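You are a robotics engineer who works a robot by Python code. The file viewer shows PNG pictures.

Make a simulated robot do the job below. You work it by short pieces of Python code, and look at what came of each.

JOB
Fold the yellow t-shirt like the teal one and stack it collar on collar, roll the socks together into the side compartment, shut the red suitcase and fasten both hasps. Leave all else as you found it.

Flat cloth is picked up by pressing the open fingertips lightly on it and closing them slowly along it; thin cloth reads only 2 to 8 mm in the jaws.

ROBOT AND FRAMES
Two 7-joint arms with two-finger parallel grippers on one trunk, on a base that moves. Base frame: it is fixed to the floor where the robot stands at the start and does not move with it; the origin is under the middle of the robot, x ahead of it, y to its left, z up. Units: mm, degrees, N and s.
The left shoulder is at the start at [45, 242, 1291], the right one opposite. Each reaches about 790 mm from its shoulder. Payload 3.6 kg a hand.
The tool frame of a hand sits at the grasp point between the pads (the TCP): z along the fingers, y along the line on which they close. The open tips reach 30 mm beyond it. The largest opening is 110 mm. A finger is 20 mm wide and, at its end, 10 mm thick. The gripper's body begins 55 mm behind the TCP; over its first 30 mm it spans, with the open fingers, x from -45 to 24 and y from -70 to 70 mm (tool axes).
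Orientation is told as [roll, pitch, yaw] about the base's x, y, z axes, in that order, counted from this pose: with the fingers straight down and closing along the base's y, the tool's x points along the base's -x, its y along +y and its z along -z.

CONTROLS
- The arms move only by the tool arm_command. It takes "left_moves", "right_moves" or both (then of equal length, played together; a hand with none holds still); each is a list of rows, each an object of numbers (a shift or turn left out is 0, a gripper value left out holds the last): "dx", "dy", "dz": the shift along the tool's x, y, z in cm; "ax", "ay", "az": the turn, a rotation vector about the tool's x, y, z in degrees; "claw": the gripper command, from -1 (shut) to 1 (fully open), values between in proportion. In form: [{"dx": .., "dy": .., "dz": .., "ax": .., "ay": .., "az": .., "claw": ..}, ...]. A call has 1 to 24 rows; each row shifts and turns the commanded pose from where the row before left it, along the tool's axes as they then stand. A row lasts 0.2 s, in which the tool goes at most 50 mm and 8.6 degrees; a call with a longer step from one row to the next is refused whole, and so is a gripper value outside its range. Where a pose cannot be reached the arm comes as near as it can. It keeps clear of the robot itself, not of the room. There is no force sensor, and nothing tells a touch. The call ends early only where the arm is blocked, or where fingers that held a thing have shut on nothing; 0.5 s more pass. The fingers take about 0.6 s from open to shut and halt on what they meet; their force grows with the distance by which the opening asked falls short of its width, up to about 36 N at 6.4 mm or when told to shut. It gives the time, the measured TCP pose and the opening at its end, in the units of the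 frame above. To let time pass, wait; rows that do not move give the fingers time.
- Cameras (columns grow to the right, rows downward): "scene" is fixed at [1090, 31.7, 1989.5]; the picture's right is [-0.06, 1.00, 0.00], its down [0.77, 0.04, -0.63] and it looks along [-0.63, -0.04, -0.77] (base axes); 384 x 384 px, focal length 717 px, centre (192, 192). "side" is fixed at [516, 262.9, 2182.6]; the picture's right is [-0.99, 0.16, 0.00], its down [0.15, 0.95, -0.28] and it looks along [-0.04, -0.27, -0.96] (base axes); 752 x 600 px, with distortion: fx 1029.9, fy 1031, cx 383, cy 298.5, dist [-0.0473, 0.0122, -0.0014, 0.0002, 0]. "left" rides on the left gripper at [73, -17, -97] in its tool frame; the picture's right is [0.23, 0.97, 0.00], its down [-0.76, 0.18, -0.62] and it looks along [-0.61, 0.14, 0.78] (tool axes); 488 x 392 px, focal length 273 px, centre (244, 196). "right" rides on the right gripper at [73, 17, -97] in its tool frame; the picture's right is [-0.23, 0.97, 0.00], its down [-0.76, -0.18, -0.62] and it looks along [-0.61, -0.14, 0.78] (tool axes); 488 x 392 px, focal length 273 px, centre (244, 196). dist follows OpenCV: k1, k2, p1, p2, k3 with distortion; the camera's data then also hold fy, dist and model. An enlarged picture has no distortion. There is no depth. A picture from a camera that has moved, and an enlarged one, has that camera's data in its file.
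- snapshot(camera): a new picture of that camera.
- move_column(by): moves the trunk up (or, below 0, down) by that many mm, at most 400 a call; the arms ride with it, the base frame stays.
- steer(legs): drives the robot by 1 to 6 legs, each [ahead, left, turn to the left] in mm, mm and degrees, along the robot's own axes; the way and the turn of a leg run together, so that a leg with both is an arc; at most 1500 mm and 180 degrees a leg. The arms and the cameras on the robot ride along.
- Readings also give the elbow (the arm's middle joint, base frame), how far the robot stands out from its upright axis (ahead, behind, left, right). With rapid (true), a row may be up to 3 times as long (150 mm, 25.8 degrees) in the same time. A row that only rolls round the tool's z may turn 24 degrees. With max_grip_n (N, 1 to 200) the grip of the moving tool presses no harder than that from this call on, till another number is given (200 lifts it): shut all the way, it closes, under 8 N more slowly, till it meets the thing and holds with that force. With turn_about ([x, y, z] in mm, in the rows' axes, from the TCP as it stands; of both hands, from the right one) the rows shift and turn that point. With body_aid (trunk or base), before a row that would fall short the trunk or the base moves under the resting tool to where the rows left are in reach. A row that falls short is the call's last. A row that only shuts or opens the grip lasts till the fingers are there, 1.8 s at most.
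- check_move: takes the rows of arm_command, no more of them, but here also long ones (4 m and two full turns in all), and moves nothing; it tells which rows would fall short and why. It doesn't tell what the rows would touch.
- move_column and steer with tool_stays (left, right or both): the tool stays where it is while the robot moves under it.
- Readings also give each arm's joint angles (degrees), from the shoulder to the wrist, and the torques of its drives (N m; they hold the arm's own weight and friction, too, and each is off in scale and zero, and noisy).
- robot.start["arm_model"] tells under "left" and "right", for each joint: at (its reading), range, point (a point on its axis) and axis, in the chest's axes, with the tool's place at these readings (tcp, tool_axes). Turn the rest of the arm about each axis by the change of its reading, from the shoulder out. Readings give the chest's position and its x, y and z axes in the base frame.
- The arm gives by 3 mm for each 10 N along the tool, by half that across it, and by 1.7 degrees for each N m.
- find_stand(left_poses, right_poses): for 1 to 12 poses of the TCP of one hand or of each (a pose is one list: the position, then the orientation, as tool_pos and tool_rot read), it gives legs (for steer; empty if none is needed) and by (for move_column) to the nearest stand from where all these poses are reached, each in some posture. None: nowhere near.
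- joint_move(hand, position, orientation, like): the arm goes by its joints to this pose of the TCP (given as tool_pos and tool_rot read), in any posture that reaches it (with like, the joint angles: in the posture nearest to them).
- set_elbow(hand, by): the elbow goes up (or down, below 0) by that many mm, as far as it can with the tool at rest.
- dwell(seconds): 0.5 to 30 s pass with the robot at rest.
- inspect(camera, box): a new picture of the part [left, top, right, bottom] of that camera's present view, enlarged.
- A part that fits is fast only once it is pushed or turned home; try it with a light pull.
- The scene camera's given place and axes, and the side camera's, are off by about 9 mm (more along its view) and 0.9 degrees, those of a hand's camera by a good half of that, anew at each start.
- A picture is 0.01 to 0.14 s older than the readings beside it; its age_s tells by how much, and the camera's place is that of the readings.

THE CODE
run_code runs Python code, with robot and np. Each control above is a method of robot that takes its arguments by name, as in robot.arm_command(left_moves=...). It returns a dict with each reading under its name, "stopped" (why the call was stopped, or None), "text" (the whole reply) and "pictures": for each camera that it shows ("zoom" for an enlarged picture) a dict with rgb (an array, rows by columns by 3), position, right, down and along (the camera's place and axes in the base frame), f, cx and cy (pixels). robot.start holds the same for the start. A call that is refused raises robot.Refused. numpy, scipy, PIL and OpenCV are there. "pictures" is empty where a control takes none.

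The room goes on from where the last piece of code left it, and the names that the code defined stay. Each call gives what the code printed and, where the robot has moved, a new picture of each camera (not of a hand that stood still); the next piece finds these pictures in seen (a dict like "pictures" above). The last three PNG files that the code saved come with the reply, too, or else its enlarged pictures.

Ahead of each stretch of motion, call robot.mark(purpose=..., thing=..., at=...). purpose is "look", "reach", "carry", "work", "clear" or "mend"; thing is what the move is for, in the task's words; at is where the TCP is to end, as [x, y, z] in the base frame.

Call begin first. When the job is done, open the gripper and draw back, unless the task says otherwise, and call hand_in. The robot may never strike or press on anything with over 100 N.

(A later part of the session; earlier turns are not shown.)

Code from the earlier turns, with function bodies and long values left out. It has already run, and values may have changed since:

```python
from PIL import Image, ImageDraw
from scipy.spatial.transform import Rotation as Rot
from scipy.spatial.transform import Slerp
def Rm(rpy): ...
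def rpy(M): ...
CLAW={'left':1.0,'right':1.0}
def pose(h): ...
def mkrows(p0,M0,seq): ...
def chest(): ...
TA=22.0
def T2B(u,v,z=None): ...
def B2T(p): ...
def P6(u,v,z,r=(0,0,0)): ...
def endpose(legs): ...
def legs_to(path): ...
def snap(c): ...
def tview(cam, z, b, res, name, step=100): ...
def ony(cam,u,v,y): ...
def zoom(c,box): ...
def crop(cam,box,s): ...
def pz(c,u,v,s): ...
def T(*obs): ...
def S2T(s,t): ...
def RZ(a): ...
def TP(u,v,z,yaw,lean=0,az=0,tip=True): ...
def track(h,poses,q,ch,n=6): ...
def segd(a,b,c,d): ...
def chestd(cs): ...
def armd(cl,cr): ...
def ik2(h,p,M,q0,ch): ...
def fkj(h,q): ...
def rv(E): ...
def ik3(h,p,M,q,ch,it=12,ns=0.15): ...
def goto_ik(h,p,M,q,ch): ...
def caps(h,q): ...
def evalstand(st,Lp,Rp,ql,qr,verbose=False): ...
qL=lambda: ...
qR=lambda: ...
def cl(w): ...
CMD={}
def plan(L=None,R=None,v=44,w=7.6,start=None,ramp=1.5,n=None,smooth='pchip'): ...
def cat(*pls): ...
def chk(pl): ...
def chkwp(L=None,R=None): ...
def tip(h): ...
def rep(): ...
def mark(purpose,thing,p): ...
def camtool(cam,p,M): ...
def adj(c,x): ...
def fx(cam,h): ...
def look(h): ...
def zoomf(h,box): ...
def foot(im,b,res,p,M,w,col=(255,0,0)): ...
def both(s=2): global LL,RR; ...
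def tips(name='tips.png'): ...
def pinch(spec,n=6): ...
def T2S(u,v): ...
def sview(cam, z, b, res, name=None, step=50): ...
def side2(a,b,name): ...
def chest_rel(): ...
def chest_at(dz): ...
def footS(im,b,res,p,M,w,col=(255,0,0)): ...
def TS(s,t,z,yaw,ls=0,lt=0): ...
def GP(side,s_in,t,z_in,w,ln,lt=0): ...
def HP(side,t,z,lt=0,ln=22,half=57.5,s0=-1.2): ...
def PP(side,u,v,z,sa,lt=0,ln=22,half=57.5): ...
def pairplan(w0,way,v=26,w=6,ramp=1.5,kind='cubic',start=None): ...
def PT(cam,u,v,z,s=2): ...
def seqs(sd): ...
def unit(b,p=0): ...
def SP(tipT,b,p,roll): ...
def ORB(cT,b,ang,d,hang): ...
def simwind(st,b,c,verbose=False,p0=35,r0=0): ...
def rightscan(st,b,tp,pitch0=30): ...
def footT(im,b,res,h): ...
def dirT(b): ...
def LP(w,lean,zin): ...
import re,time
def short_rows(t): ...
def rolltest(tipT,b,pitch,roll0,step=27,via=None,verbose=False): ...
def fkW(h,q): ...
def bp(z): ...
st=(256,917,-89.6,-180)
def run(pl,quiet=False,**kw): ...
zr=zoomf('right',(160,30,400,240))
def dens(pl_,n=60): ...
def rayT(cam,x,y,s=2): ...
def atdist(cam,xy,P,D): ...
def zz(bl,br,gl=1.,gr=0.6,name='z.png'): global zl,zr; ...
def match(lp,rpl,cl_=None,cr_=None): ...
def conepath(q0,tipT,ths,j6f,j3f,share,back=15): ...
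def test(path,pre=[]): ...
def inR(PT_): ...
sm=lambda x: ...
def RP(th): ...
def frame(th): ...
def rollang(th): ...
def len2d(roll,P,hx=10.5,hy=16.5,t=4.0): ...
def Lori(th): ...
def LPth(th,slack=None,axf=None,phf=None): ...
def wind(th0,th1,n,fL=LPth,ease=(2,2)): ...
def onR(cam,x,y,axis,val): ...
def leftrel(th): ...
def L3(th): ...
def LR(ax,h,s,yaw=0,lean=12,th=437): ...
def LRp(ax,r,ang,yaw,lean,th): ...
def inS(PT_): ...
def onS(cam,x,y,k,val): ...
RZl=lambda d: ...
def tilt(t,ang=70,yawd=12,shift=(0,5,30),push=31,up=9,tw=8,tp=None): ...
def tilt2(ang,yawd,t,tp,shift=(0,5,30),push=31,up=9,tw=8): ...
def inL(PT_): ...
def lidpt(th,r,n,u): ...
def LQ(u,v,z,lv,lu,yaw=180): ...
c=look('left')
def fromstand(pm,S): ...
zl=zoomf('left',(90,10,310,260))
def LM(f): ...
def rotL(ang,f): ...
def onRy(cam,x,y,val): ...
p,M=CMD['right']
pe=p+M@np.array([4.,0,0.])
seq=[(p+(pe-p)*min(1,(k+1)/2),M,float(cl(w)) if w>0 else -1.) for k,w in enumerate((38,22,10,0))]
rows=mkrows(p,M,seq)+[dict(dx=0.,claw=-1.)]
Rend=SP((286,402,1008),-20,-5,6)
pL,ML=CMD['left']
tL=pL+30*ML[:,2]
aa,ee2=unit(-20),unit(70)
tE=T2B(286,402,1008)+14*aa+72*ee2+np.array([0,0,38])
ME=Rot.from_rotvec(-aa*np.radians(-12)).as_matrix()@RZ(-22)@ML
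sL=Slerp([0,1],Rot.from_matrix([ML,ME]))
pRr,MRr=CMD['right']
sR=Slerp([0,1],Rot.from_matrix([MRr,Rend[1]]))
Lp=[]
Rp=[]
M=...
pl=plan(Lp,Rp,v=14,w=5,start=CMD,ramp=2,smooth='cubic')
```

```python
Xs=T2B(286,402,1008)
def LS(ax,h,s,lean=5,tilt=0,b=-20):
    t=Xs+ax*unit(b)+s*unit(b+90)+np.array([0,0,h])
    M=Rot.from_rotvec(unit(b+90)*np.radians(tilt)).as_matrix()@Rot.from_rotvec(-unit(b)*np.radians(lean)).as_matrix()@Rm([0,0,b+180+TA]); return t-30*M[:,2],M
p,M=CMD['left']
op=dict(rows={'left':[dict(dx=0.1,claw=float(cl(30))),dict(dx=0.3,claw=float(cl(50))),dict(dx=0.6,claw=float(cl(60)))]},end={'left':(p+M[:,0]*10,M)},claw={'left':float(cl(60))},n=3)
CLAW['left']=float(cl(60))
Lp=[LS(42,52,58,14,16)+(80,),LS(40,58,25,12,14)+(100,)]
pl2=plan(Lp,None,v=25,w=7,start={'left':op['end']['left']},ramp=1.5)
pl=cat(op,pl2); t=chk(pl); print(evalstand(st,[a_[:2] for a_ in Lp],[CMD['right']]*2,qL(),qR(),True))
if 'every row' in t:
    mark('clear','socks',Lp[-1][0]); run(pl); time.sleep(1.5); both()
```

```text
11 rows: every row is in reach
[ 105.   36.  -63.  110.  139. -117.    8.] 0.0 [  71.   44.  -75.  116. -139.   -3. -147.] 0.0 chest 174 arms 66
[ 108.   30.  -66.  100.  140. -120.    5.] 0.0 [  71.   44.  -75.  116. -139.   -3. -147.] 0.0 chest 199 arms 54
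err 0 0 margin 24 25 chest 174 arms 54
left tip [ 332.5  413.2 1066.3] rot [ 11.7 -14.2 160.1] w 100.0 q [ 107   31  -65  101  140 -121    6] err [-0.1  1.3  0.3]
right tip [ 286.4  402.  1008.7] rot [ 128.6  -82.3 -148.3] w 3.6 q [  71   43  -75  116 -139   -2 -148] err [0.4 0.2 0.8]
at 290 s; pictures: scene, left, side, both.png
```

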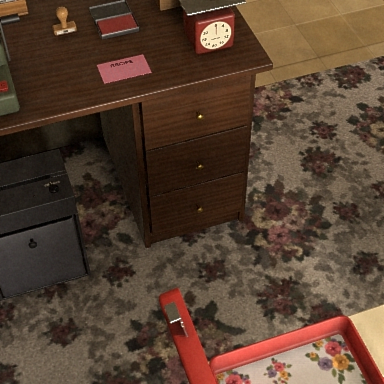

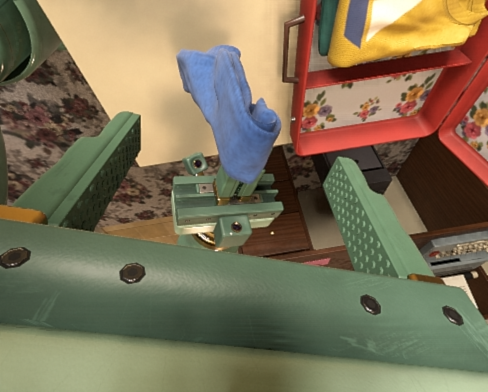

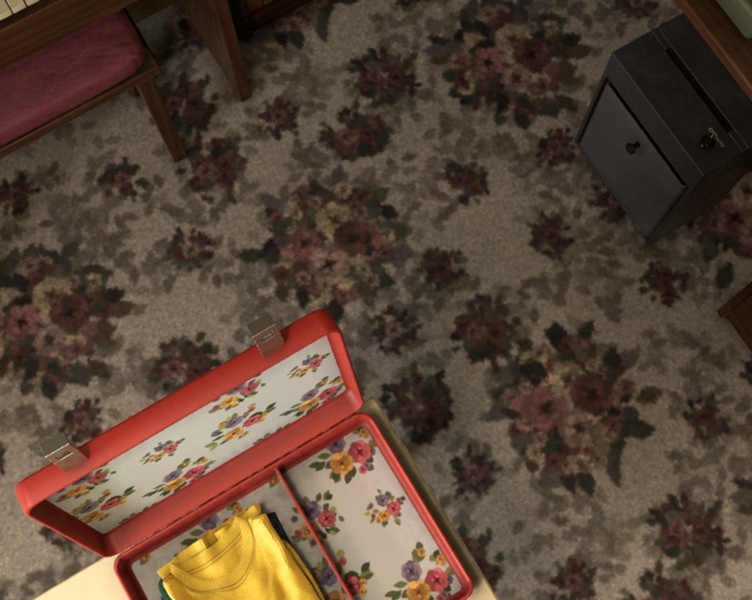

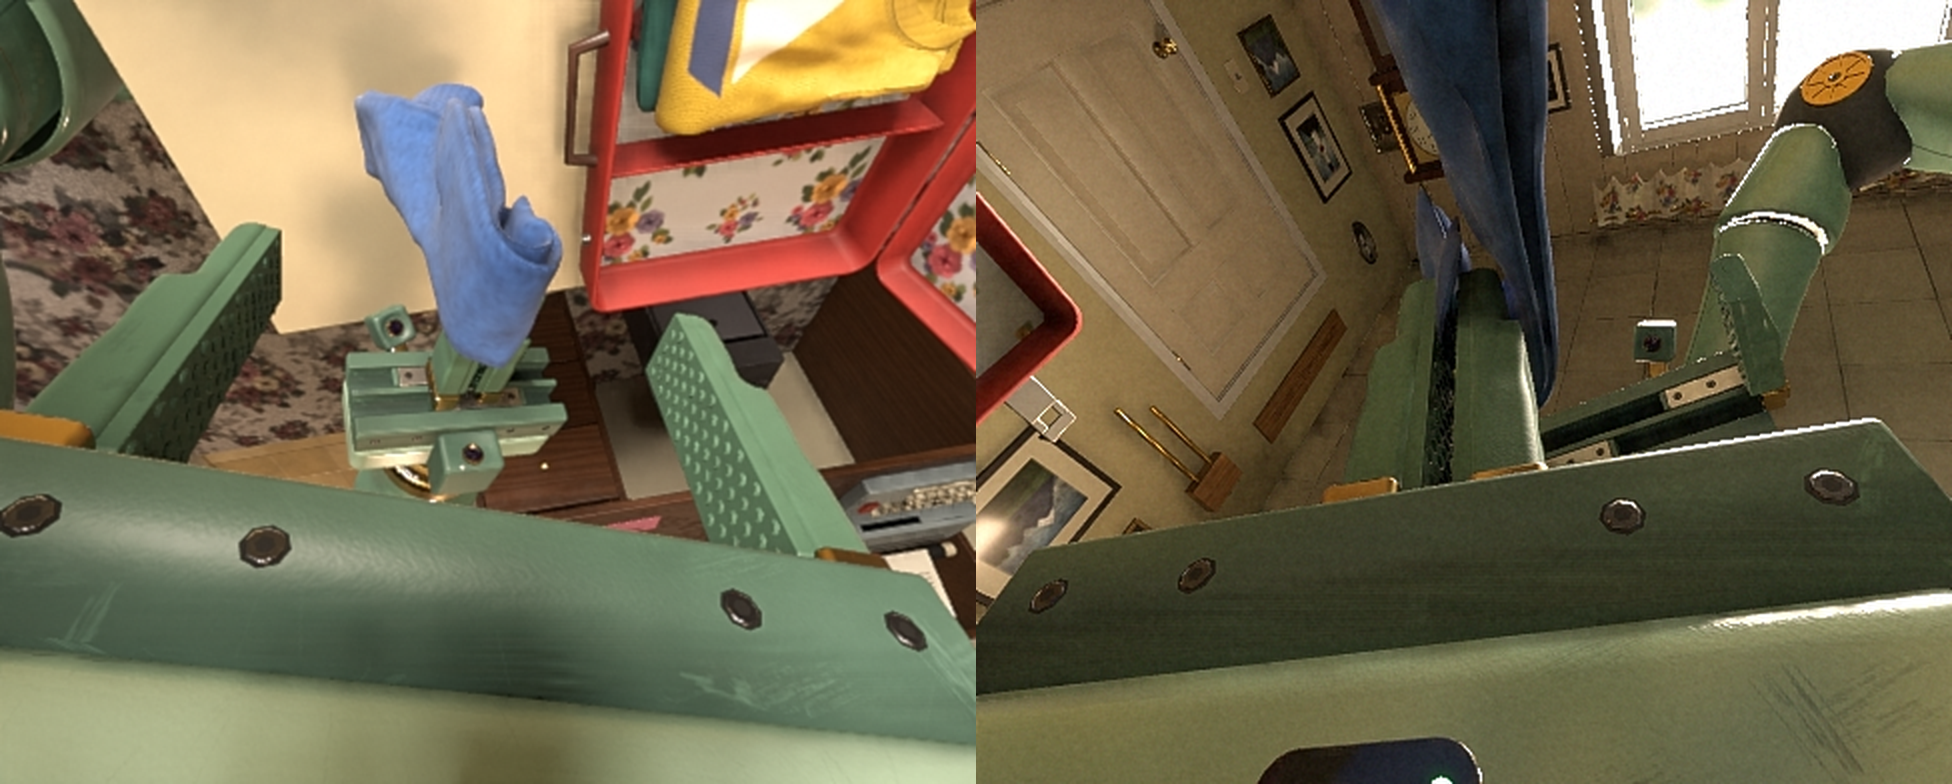

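```python
zz((140,25,340,215),(150,0,370,230),gl=0.9,gr=0.55)
```

```text
at 291 s; pictures: z.png
```

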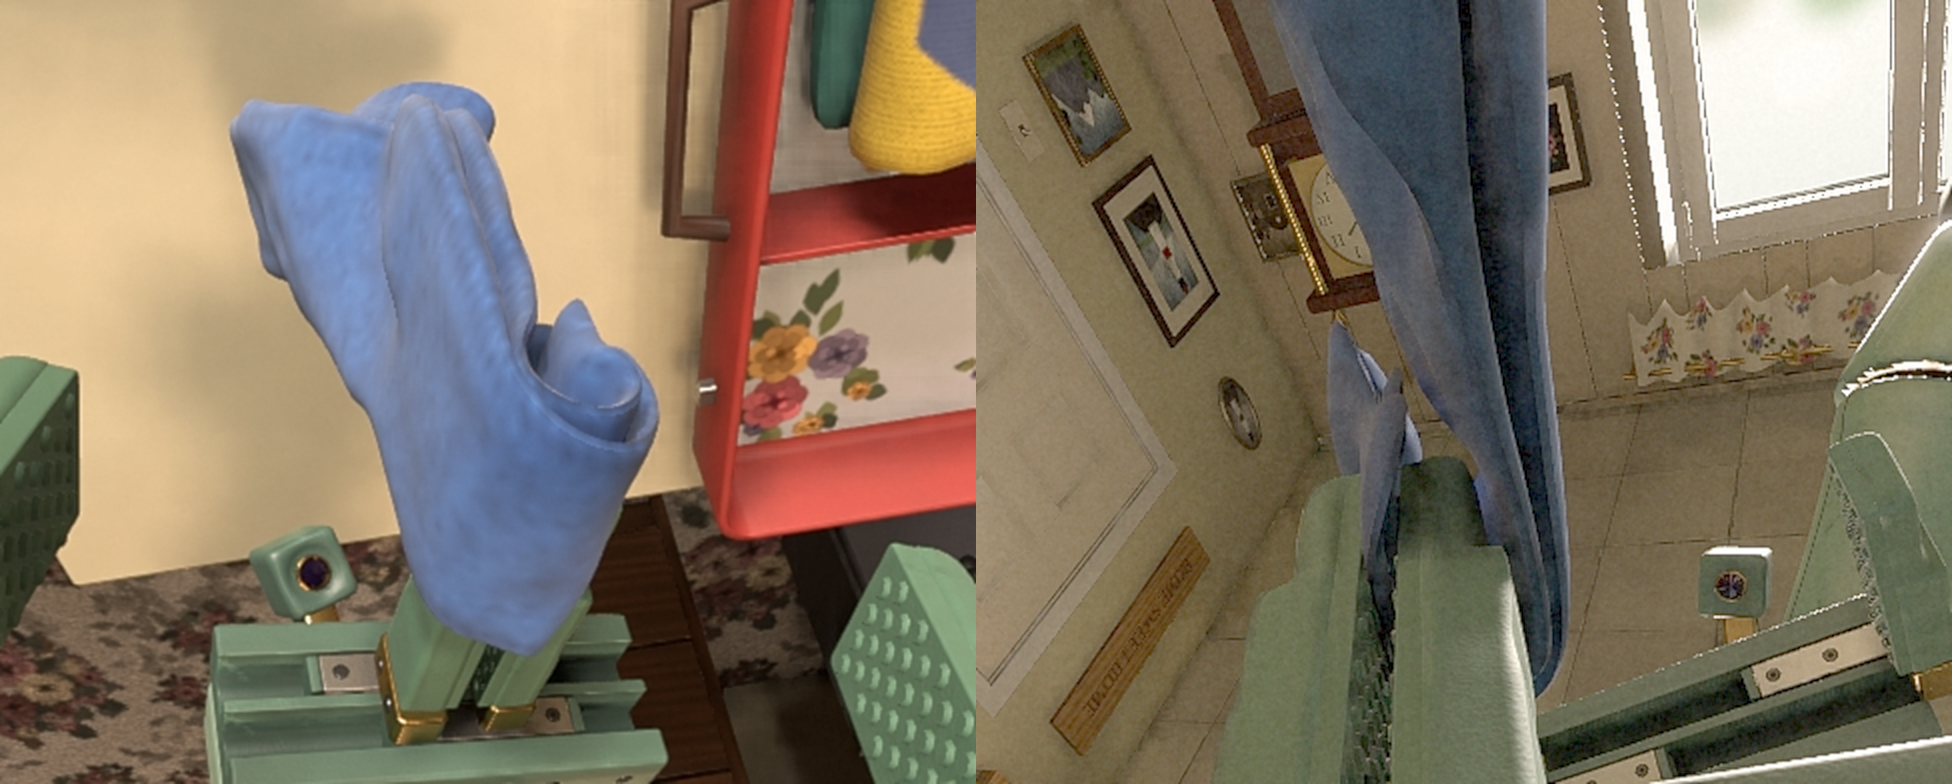

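```python
Fe=[(575,680),(592,600),(585,450),(570,270),(566,100),(566,0)]
Ne=[(560,660),(555,520),(520,330),(500,160),(490,0)]
for a_ in ((420,600),(395,490),(370,405),(330,350),(290,285)):
    res=[T(pz(zl,*a_,2),pz(zr,*b_,2)) for b_ in dens(Fe,120)]; e=np.array([np.max(x[1]) for x in res]); i=int(np.argmin(e)); print(a_,inR(res[i][0]),e[i])
for xy in Fe: print('F',xy,onR(zr,*xy,1,19).tolist(),onR(zr,*xy,1,23).tolist())
for xy in Ne: print('N',xy,onR(zr,*xy,1,15).tolist())
for nm,xy in (('outer edge top',(600,447)),('outer',(530,360)),('outer',(470,200)),('heel',(415,97))): print(nm,[onR(zl,*xy,1,y_).tolist() for y_ in (0,10,20)])
```

```text
(420, 600) [-12.1  18.9 -25.6] 0.1
(395, 490) [  3.4  24.1 -11.1] 0.0
(370, 405) [24.  25.7 -9.9] 0.1
(330, 350) [ 55.7  26.6 -25.2] 0.0
(290, 285) [ 63.9  32.1 -15.5] 3.4
F (575, 680) [-179.1, 19.0, 170.1] [-1150.2, 23.0, 1322.3]
F (592, 600) [54.9, 19.0, -103.9] [-12.3, 23.0, -9.7]
F (585, 450) [63.6, 19.0, -110.9] [29.8, 23.0, -43.6]
F (570, 270) [67.8, 19.0, -113.3] [50.4, 23.0, -55.3]
F (566, 100) [70.5, 19.0, -116.2] [63.5, 23.0, -69.3]
F (566, 0) [71.5, 19.0, -117.5] [68.4, 23.0, -75.6]
N (560, 660) [-127.1, 15.0, 120.0]
N (555, 520) [212.1, 15.0, -367.0]
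N (520, 330) [188.9, 15.0, -462.3]
N (500, 160) [104.7, 15.0, -303.2]
N (490, 0) [78.2, 15.0, -224.9]
outer edge top [[-16.6, 0.0, 23.4], [-31.1, 10.0, 38.6], [-45.6, 20.0, 53.8]]
outer [[16.9, 0.0, 10.5], [-1.7, 10.0, 27.3], [-20.3, 20.0, 44.1]]
outer [[67.5, 0.0, 7.1], [42.8, 10.0, 24.3], [18.0, 20.0, 41.6]]
heel [[119.0, 0.0, -3.0], [88.0, 10.0, 15.4], [56.9, 20.0, 33.9]]
at 291 s; pictures: none, as the robot has not moved
```

```python
ch=chest()
def mkwind(ths,j6f,j3f,share,back=0):
    q0=qR(); p0,M0=CMD['right']; Xw=p0+(30-back)*M0[:,2]
    cp=conepath(q0,None,np.r_[0,ths],j6f(q0),j3f(q0),share,back=back); Rf=M0@cp[0][1].T
    Ms=[Rf@a_[1] for a_ in cp[1:]]
    return [(Xw-(30-back)*M[:,2],M,None) for M in Ms],cp
def eased(total,n,e0=1.5,e1_=1.5):
    k=np.arange(n)+.5; vel=np.minimum(1,np.minimum(k/e0,(n-k)/e1_)); return total*np.cumsum(vel)/vel.sum()
def rollplan(seq):
    rows=mkrows(*CMD['right'],seq); print('max turn',max(round(np.linalg.norm([r['ax'],r['ay'],r['az']]),2) for r in rows),[tuple(np.round(bp(s[1][:,2])).astype(int).tolist()) for s in seq[1::3]])
    return dict(rows={'right':rows},end={'right':seq[-1][:2]},claw={},n=len(rows))
seq,cp=mkwind(eased(135,19),lambda q:(lambda th:q[5]+(-13-q[5])*sm(th/60)),lambda q:(lambda th:q[2]-3*sm(th/150)),lambda th:0.5*th)
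pl=rollplan(seq); print(cp[-1][2].round()); t=chk(pl)
if 'every row' in t:
    mark('work','socks',seq[-1][0]); run(pl); time.sleep(1.0); zz((140,25,340,215),(130,20,370,240),gl=0.9,gr=0.6)
```

```text
max turn 7.61 [(-20, -6), (-20, -9), (-22, -13), (-23, -12), (-24, -11), (-25, -10)]
[ 69.  42. -78. 118. -71. -13. -80.]
19 rows: every row is in reach
left tip [ 332.6  413.3 1066.2] rot [ 11.9 -14.3 160.2] w 100.0 q [ 107   31  -65  101  140 -121    6] err [0.  1.6 0.1]
right tip [ 286.5  402.4 1008.7] rot [ 105.2   48.1 -103.7] w 3.6 q [ 63  41 -71 118 -70  -8 -88] err [0.3 0.5 0.6]
at 297 s; pictures: scene, right, side, z.png
```

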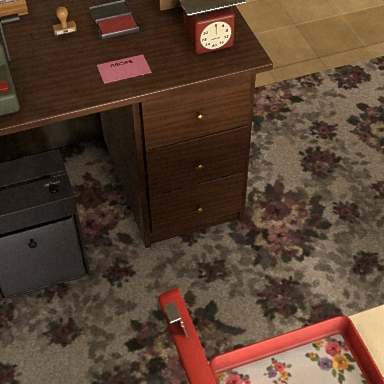

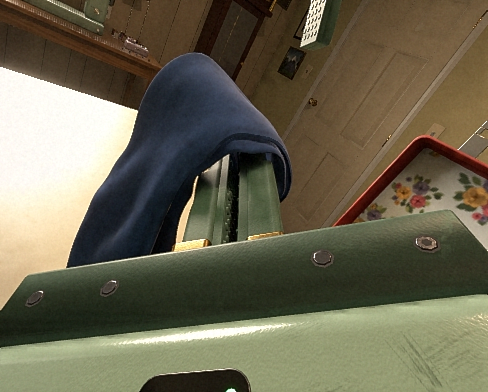

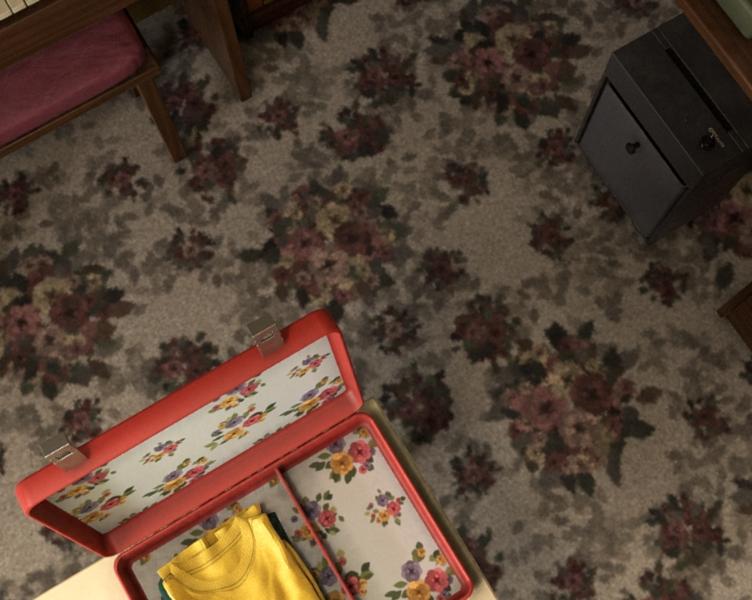

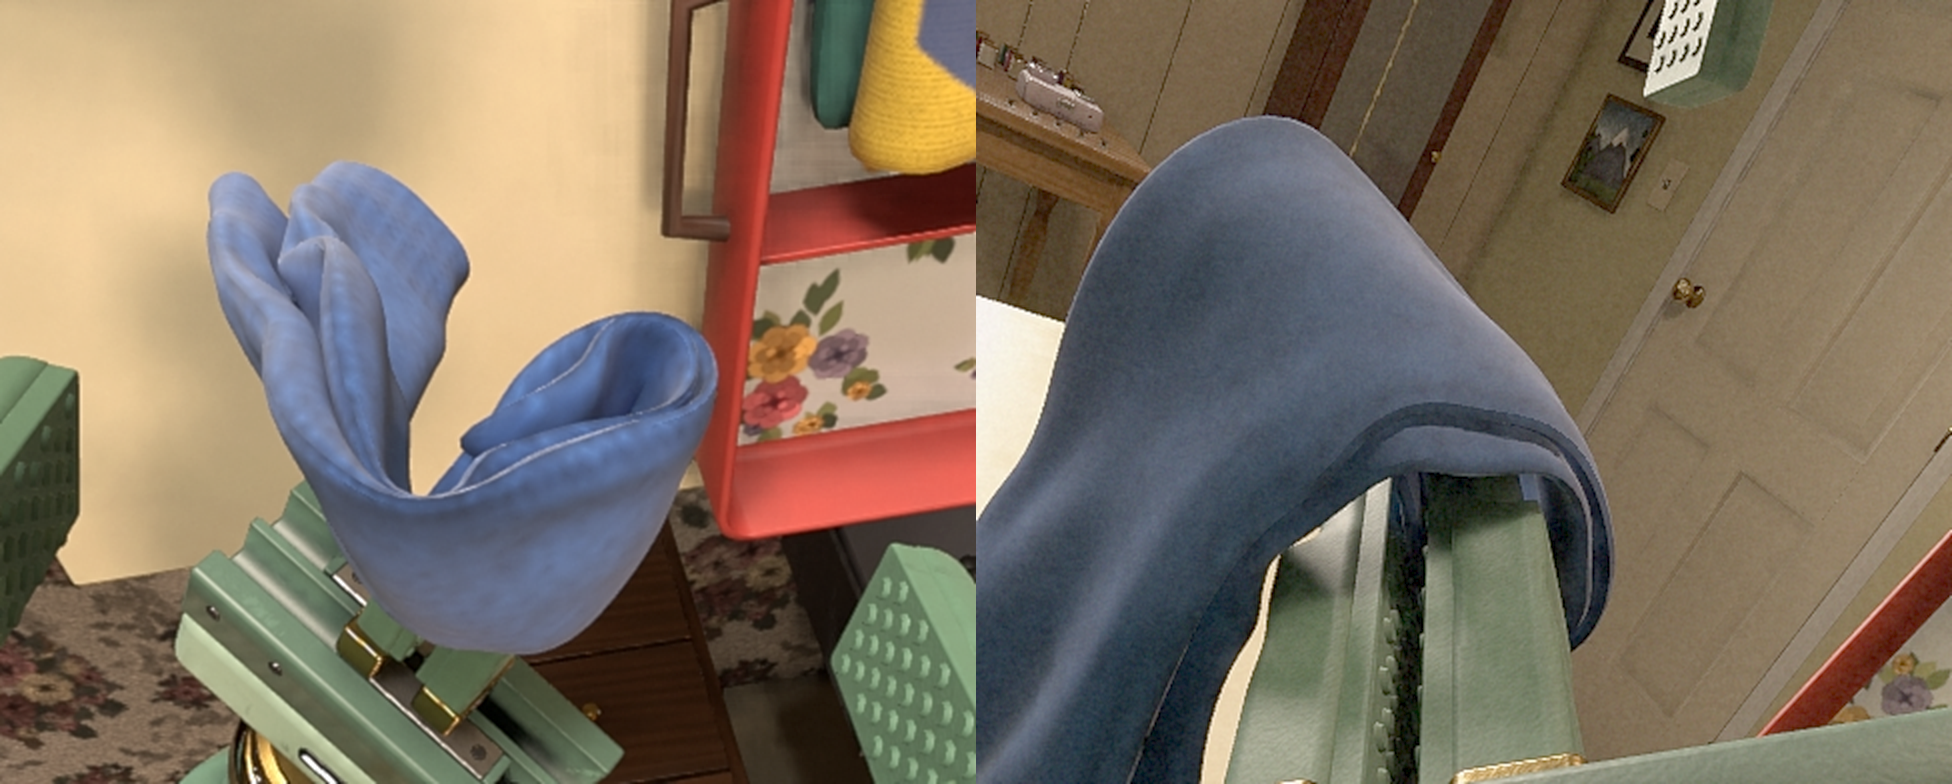

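```python
for nm,xy in (('N top',(450,472)),('F top',(450,403)),('N at -y finger',(385,490)),('edge',(300,545)),('edge',(283,600)),('edge',(250,670)),('edge',(225,780)),('F edge',(210,650)),('F edge',(168,780))):
    print(nm,xy,[onR(zr,*xy,0,x_).tolist() for x_ in (12,18)])
p,M=pose('right'); print('gravity in tool',(M.T@np.array([0,0,-1.])).round(2))
# hanging plane: e2 = const
aa=M[:,2]; ee1=np.array([0,0,1.])-aa[2]*aa; ee1/=np.linalg.norm(ee1); ee2=np.cross(ee1,aa); tipW=p+30*aa
def onP(cam,x,y,k,val):
    o,d=rayT(cam,x,y); o=T2B(*o)-tipW; d=RZ(TA)@d; B=np.array([aa,ee1,ee2]); o=B@o; d=B@d; t=(val-o[k])/d[k]; return (o+t*d).round().tolist()
for xy in ((385,490),(300,545),(283,600),(250,670),(225,780),(168,780)): print(xy,[onP(zr,*xy,2,s_) for s_ in (14,20,26)])
print('outer edge, right cam'); 
for xy in ((290,117),(170,180),(90,320),(50,460)): print(xy,[onP(zr,*xy,2,s_) for s_ in (20,30,40)])
print('outer edge, left cam')
for xy in ((660,313),(716,370),(620,432),(420,500),(330,470),(265,370),(230,175)): print(xy,[onP(zl,*xy,0,s_) for s_ in (25,35,45)])
```

```text
N top (450, 472) [[12.0, 1.1, -20.1], [18.0, 2.7, -31.0]]
F top (450, 403) [[12.0, 0.8, -0.3], [18.0, 2.4, -13.2]]
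N at -y finger (385, 490) [[12.0, -7.3, -21.4], [18.0, -4.9, -32.2]]
edge (300, 545) [[12.0, -17.3, -30.7], [18.0, -13.9, -40.5]]
edge (283, 600) [[12.0, -17.8, -41.6], [18.0, -14.2, -50.3]]
edge (250, 670) [[12.0, -19.5, -53.0], [18.0, -15.8, -60.6]]
edge (225, 780) [[12.0, -19.1, -68.3], [18.0, -15.4, -74.4]]
F edge (210, 650) [[12.0, -25.0, -48.4], [18.0, -20.7, -56.5]]
F edge (168, 780) [[12.0, -24.9, -67.2], [18.0, -20.7, -73.3]]
gravity in tool [-0.7 -0.6 -0.2]
(385, 490) [[-25.0, 6.0, 14.0], [-56.0, 24.0, 20.0], [-87.0, 42.0, 26.0]]
(300, 545) [[22.0, -39.0, 14.0], [-23.0, -7.0, 20.0], [-69.0, 24.0, 26.0]]
(283, 600) [[9.0, -42.0, 14.0], [-33.0, -9.0, 20.0], [-74.0, 23.0, 26.0]]
(250, 670) [[5.0, -57.0, 14.0], [-35.0, -20.0, 20.0], [-76.0, 17.0, 26.0]]
(225, 780) [[-25.0, -52.0, 14.0], [-57.0, -17.0, 20.0], [-88.0, 19.0, 26.0]]
(168, 780) [[41.0, -136.0, 14.0], [-10.0, -75.0, 20.0], [-61.0, -14.0, 26.0]]
outer edge, right cam
(290, 117) [[-375.0, 127.0, 20.0], [-197.0, 83.0, 30.0], [-20.0, 38.0, 40.0]]
(170, 180) [[-229.0, 101.0, 20.0], [-157.0, 75.0, 30.0], [-84.0, 50.0, 40.0]]
(90, 320) [[-210.0, 109.0, 20.0], [-151.0, 78.0, 30.0], [-93.0, 46.0, 40.0]]
(50, 460) [[-211.0, 125.0, 20.0], [-152.0, 82.0, 30.0], [-92.0, 39.0, 40.0]]
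outer edge, left cam
(660, 313) [[25.0, -20.0, -17.0], [35.0, -8.0, -9.0], [45.0, 3.0, -2.0]]
(716, 370) [[25.0, -9.0, -27.0], [35.0, 2.0, -19.0], [45.0, 13.0, -10.0]]
(620, 432) [[25.0, 10.0, -4.0], [35.0, 20.0, 2.0], [45.0, 29.0, 9.0]]
(420, 500) [[25.0, 31.0, 32.0], [35.0, 39.0, 36.0], [45.0, 47.0, 39.0]]
(330, 470) [[25.0, 29.0, 45.0], [35.0, 36.0, 48.0], [45.0, 44.0, 51.0]]
(265, 370) [[25.0, 12.0, 55.0], [35.0, 22.0, 57.0], [45.0, 31.0, 59.0]]
(230, 175) [[25.0, -26.0, 61.0], [35.0, -14.0, 62.0], [45.0, -2.0, 64.0]]
at 297 s; pictures: none, as the robot has not moved
```

```python
import inspect as _i
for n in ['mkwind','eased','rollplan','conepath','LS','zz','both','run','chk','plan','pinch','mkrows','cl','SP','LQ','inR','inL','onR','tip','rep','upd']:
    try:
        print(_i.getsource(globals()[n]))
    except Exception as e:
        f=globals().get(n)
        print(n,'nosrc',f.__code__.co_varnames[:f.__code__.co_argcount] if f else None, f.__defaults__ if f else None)
```

```text
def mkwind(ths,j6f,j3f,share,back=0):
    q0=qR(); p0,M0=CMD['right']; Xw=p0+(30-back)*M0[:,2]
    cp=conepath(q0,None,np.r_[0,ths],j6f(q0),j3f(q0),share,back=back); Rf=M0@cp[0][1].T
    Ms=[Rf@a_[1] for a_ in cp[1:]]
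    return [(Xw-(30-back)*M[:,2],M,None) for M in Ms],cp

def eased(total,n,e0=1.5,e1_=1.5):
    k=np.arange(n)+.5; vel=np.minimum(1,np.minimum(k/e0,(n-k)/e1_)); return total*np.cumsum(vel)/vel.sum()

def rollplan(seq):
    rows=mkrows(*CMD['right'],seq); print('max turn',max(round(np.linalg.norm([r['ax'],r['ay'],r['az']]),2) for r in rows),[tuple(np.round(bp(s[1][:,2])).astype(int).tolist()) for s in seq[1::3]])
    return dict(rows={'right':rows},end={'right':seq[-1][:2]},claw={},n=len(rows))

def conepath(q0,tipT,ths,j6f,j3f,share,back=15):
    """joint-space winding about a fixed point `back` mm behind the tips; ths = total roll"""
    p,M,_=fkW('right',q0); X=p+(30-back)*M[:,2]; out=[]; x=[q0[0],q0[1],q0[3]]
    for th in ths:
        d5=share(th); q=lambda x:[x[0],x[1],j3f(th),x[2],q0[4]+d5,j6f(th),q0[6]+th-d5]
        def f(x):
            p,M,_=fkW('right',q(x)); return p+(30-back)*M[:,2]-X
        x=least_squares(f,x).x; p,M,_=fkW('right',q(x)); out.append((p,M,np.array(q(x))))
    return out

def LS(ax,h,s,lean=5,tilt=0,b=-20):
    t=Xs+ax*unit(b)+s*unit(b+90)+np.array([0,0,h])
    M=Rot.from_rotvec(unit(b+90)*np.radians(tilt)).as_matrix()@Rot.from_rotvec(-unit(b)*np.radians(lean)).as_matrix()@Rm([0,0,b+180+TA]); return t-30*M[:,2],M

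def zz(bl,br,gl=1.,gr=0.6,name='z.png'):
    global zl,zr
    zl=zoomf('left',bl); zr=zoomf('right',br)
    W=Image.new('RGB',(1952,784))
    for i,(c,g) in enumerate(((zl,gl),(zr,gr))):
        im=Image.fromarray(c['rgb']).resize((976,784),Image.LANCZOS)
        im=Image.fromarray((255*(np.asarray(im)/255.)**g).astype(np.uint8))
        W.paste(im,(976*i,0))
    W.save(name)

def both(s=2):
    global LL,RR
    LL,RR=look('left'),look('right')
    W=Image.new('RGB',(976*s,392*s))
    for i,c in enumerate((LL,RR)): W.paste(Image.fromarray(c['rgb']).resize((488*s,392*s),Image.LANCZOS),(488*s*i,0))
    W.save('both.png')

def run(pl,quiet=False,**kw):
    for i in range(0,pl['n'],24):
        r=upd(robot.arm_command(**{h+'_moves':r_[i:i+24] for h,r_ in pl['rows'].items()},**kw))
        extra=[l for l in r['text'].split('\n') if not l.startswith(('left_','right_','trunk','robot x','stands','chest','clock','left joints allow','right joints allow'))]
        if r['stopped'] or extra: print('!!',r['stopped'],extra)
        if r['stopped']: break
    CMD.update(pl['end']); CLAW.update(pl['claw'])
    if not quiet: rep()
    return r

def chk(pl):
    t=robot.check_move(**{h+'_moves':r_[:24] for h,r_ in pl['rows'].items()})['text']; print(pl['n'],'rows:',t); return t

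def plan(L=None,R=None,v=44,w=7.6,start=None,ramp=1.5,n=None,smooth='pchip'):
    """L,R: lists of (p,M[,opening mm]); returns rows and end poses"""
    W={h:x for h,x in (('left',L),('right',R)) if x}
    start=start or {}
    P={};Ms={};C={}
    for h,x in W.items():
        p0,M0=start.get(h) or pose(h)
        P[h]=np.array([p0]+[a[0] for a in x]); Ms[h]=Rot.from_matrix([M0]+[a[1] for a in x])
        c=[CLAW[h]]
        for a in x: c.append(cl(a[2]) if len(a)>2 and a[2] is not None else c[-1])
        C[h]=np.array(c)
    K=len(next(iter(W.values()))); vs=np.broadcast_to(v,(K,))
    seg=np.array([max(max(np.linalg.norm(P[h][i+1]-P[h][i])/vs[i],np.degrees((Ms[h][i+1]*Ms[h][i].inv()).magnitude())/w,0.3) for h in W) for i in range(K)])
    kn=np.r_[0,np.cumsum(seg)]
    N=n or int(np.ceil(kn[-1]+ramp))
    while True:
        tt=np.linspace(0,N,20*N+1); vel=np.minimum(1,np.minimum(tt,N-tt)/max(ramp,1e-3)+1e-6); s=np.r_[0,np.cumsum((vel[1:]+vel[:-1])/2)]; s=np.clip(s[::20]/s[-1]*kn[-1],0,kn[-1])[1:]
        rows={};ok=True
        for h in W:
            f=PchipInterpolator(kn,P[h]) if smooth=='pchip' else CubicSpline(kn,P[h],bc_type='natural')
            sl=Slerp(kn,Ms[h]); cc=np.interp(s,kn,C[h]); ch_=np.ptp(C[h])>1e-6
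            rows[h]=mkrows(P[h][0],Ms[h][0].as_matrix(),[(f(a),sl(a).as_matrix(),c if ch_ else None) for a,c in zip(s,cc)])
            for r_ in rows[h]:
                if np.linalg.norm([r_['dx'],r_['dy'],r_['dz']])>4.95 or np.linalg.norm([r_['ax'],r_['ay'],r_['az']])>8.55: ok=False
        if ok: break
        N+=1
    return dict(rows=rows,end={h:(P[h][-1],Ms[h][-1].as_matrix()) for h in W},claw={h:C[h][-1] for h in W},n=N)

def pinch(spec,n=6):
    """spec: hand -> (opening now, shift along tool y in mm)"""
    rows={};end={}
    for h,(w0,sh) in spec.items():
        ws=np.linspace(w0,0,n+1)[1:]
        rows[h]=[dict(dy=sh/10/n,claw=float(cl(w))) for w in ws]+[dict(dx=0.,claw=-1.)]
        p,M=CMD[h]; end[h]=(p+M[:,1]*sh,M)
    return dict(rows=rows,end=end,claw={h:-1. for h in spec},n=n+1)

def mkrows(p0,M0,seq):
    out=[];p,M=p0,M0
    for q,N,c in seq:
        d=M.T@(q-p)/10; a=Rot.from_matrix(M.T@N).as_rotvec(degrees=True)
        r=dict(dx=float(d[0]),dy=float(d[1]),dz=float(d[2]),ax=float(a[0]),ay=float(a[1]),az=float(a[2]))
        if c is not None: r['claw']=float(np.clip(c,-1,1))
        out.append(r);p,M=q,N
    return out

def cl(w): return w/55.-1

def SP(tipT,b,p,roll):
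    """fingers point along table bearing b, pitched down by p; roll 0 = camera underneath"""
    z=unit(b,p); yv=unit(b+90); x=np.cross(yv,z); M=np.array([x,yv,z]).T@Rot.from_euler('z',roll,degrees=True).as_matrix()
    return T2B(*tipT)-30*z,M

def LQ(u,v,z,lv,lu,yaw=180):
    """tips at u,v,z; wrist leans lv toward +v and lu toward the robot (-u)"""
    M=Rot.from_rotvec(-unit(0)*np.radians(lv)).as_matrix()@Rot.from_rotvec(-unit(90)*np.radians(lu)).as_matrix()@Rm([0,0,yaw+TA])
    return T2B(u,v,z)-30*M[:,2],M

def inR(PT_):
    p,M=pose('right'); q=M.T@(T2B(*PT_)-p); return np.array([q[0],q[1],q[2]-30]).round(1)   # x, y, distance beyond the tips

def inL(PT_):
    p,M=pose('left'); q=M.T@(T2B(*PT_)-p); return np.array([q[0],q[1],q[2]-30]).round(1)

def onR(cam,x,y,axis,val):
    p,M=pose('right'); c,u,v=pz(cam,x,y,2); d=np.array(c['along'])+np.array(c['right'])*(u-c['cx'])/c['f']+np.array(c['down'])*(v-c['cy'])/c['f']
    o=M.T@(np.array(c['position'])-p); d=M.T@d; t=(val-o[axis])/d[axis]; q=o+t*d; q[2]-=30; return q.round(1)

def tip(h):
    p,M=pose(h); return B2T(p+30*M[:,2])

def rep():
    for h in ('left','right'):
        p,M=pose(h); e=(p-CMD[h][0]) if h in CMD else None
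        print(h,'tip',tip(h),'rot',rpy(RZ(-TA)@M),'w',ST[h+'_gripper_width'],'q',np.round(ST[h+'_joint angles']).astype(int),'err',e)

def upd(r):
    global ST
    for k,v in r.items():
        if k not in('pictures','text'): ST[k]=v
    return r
at 297 s; pictures: none, as the robot has not moved
```

```python
rep()
both()
zz([120,60,400,285],[120,60,400,285])
c=look('side'); Image.fromarray(c['rgb']).save('side.png')
```

```text
left tip [ 332.6  413.3 1066.2] rot [ 11.9 -14.3 160.2] w 100.0 q [ 107   31  -65  101  140 -121    6] err [0.  1.6 0.1]
right tip [ 286.5  402.4 1008.7] rot [ 105.2   48.1 -103.7] w 3.6 q [ 63  41 -71 118 -70  -8 -88] err [0.3 0.5 0.6]
Traceback (most recent call last):
  File "code172", line 4, in <module>
    c=look('side'); Image.fromarray(c['rgb']).save('side.png')
  File "code26", line 4, in look
    def look(h): return fx(snap(h),h)
                        ~~^^^^^^^^^^^
  File "code26", line 3, in fx
    def fx(cam,h): return adj(cam,CX[h])
                                  ~~^^^
KeyError: 'side'
at 297 s; pictures: both.png, z.png
```

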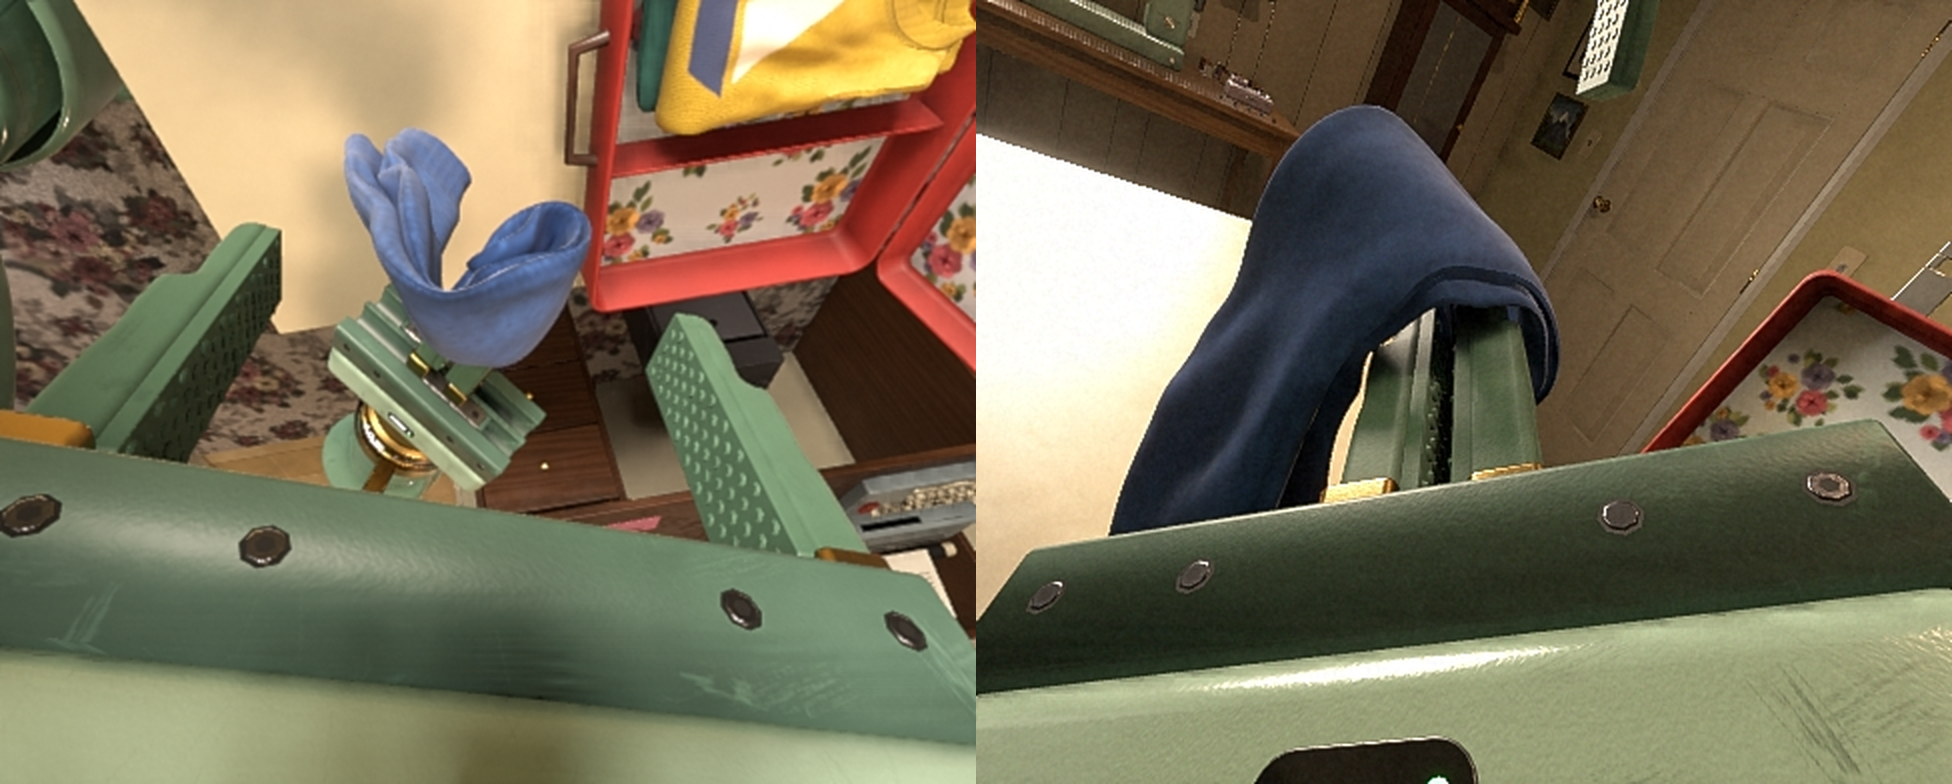

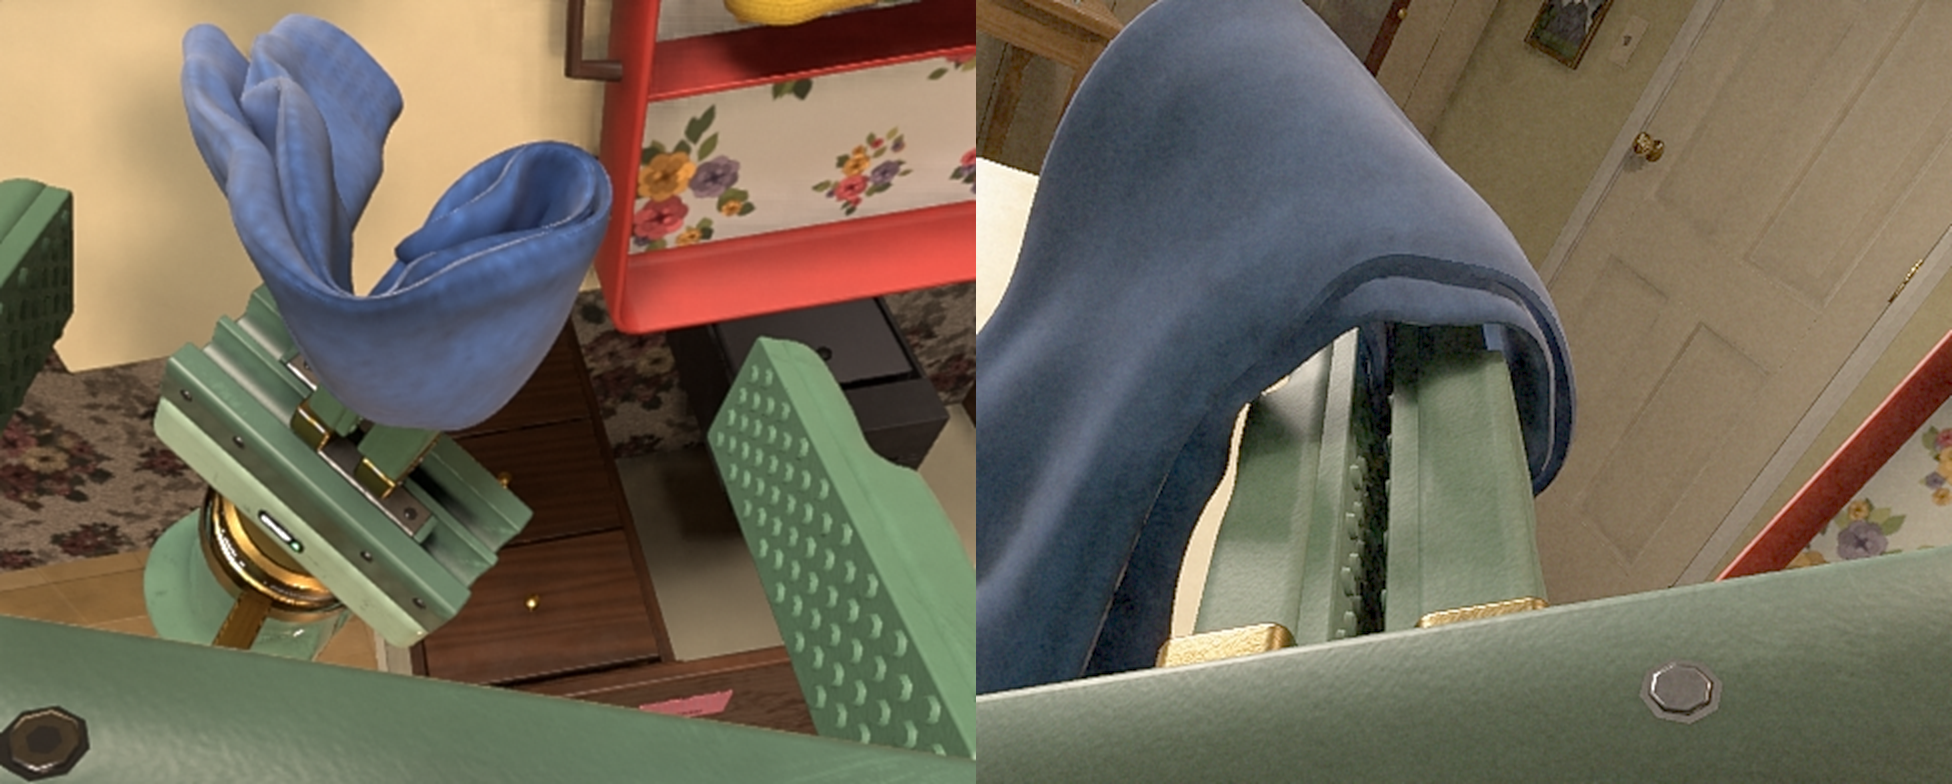

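```python
for j in robot.start['arm_model']['right']['joints'] if 'joints' in robot.start['arm_model']['right'] else robot.start['arm_model']['right']: print(j)
print(qR(), bp(CMD['right'][1][:,2]))
ths=eased(80,11)
seq,cp=mkwind(ths,lambda q:(lambda th:q[5]),lambda q:(lambda th:q[2]),lambda th:0.45*th)
pl=rollplan(seq); chk(pl); print(cp[-1][2].round())
```

```text
at
range
point
axis
slides
tcp
tool_axes
[ 63.3  41.1 -71.1 117.6 -69.5  -8.2 -87.6] (np.float64(-25.21805138335841), np.float64(-9.992442657769663))
max turn 8.18 [(-25, -10), (-26, -9), (-26, -8), (-26, -7)]
11 rows: every row is in reach
[ 65.  42. -71. 119. -34.  -8. -44.]
at 297 s; pictures: scene, side
```

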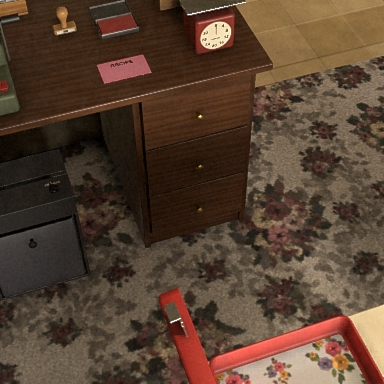

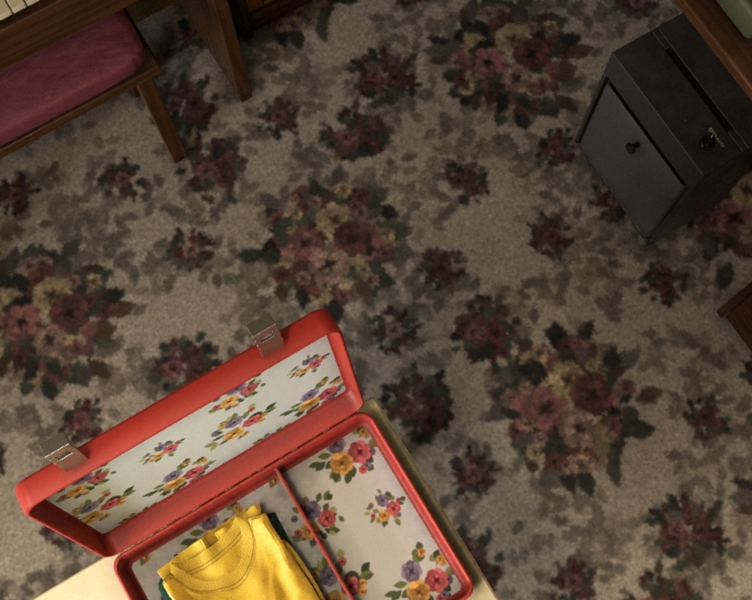

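```python
print(robot.start['arm_model']['right']['range'])
mark('work','socks',seq[-1][0])
run(pl)
both()
zz([130,30,380,231],[90,20,400,269])
```

```text
[[-66.0, 170.0], [-23.0, 147.0], [-147.0, 147.0], [2.0, 144.0], [-164.0, 164.0], [-164.0, 164.0], [-172.0, 172.0]]
left tip [ 332.6  413.4 1066.2] rot [ 11.9 -14.3 160.2] w 100.0 q [ 107   31  -65  101  140 -121    6] err [-0.1  1.6  0.1]
right tip [ 286.5  402.3 1009.1] rot [-101.1   51.7   55.6] w 3.6 q [ 64  42 -70 119 -25  -8 -52] err [0.3 0.4 1.2]
at 300 s; pictures: scene, right, side, both.png, z.png
```

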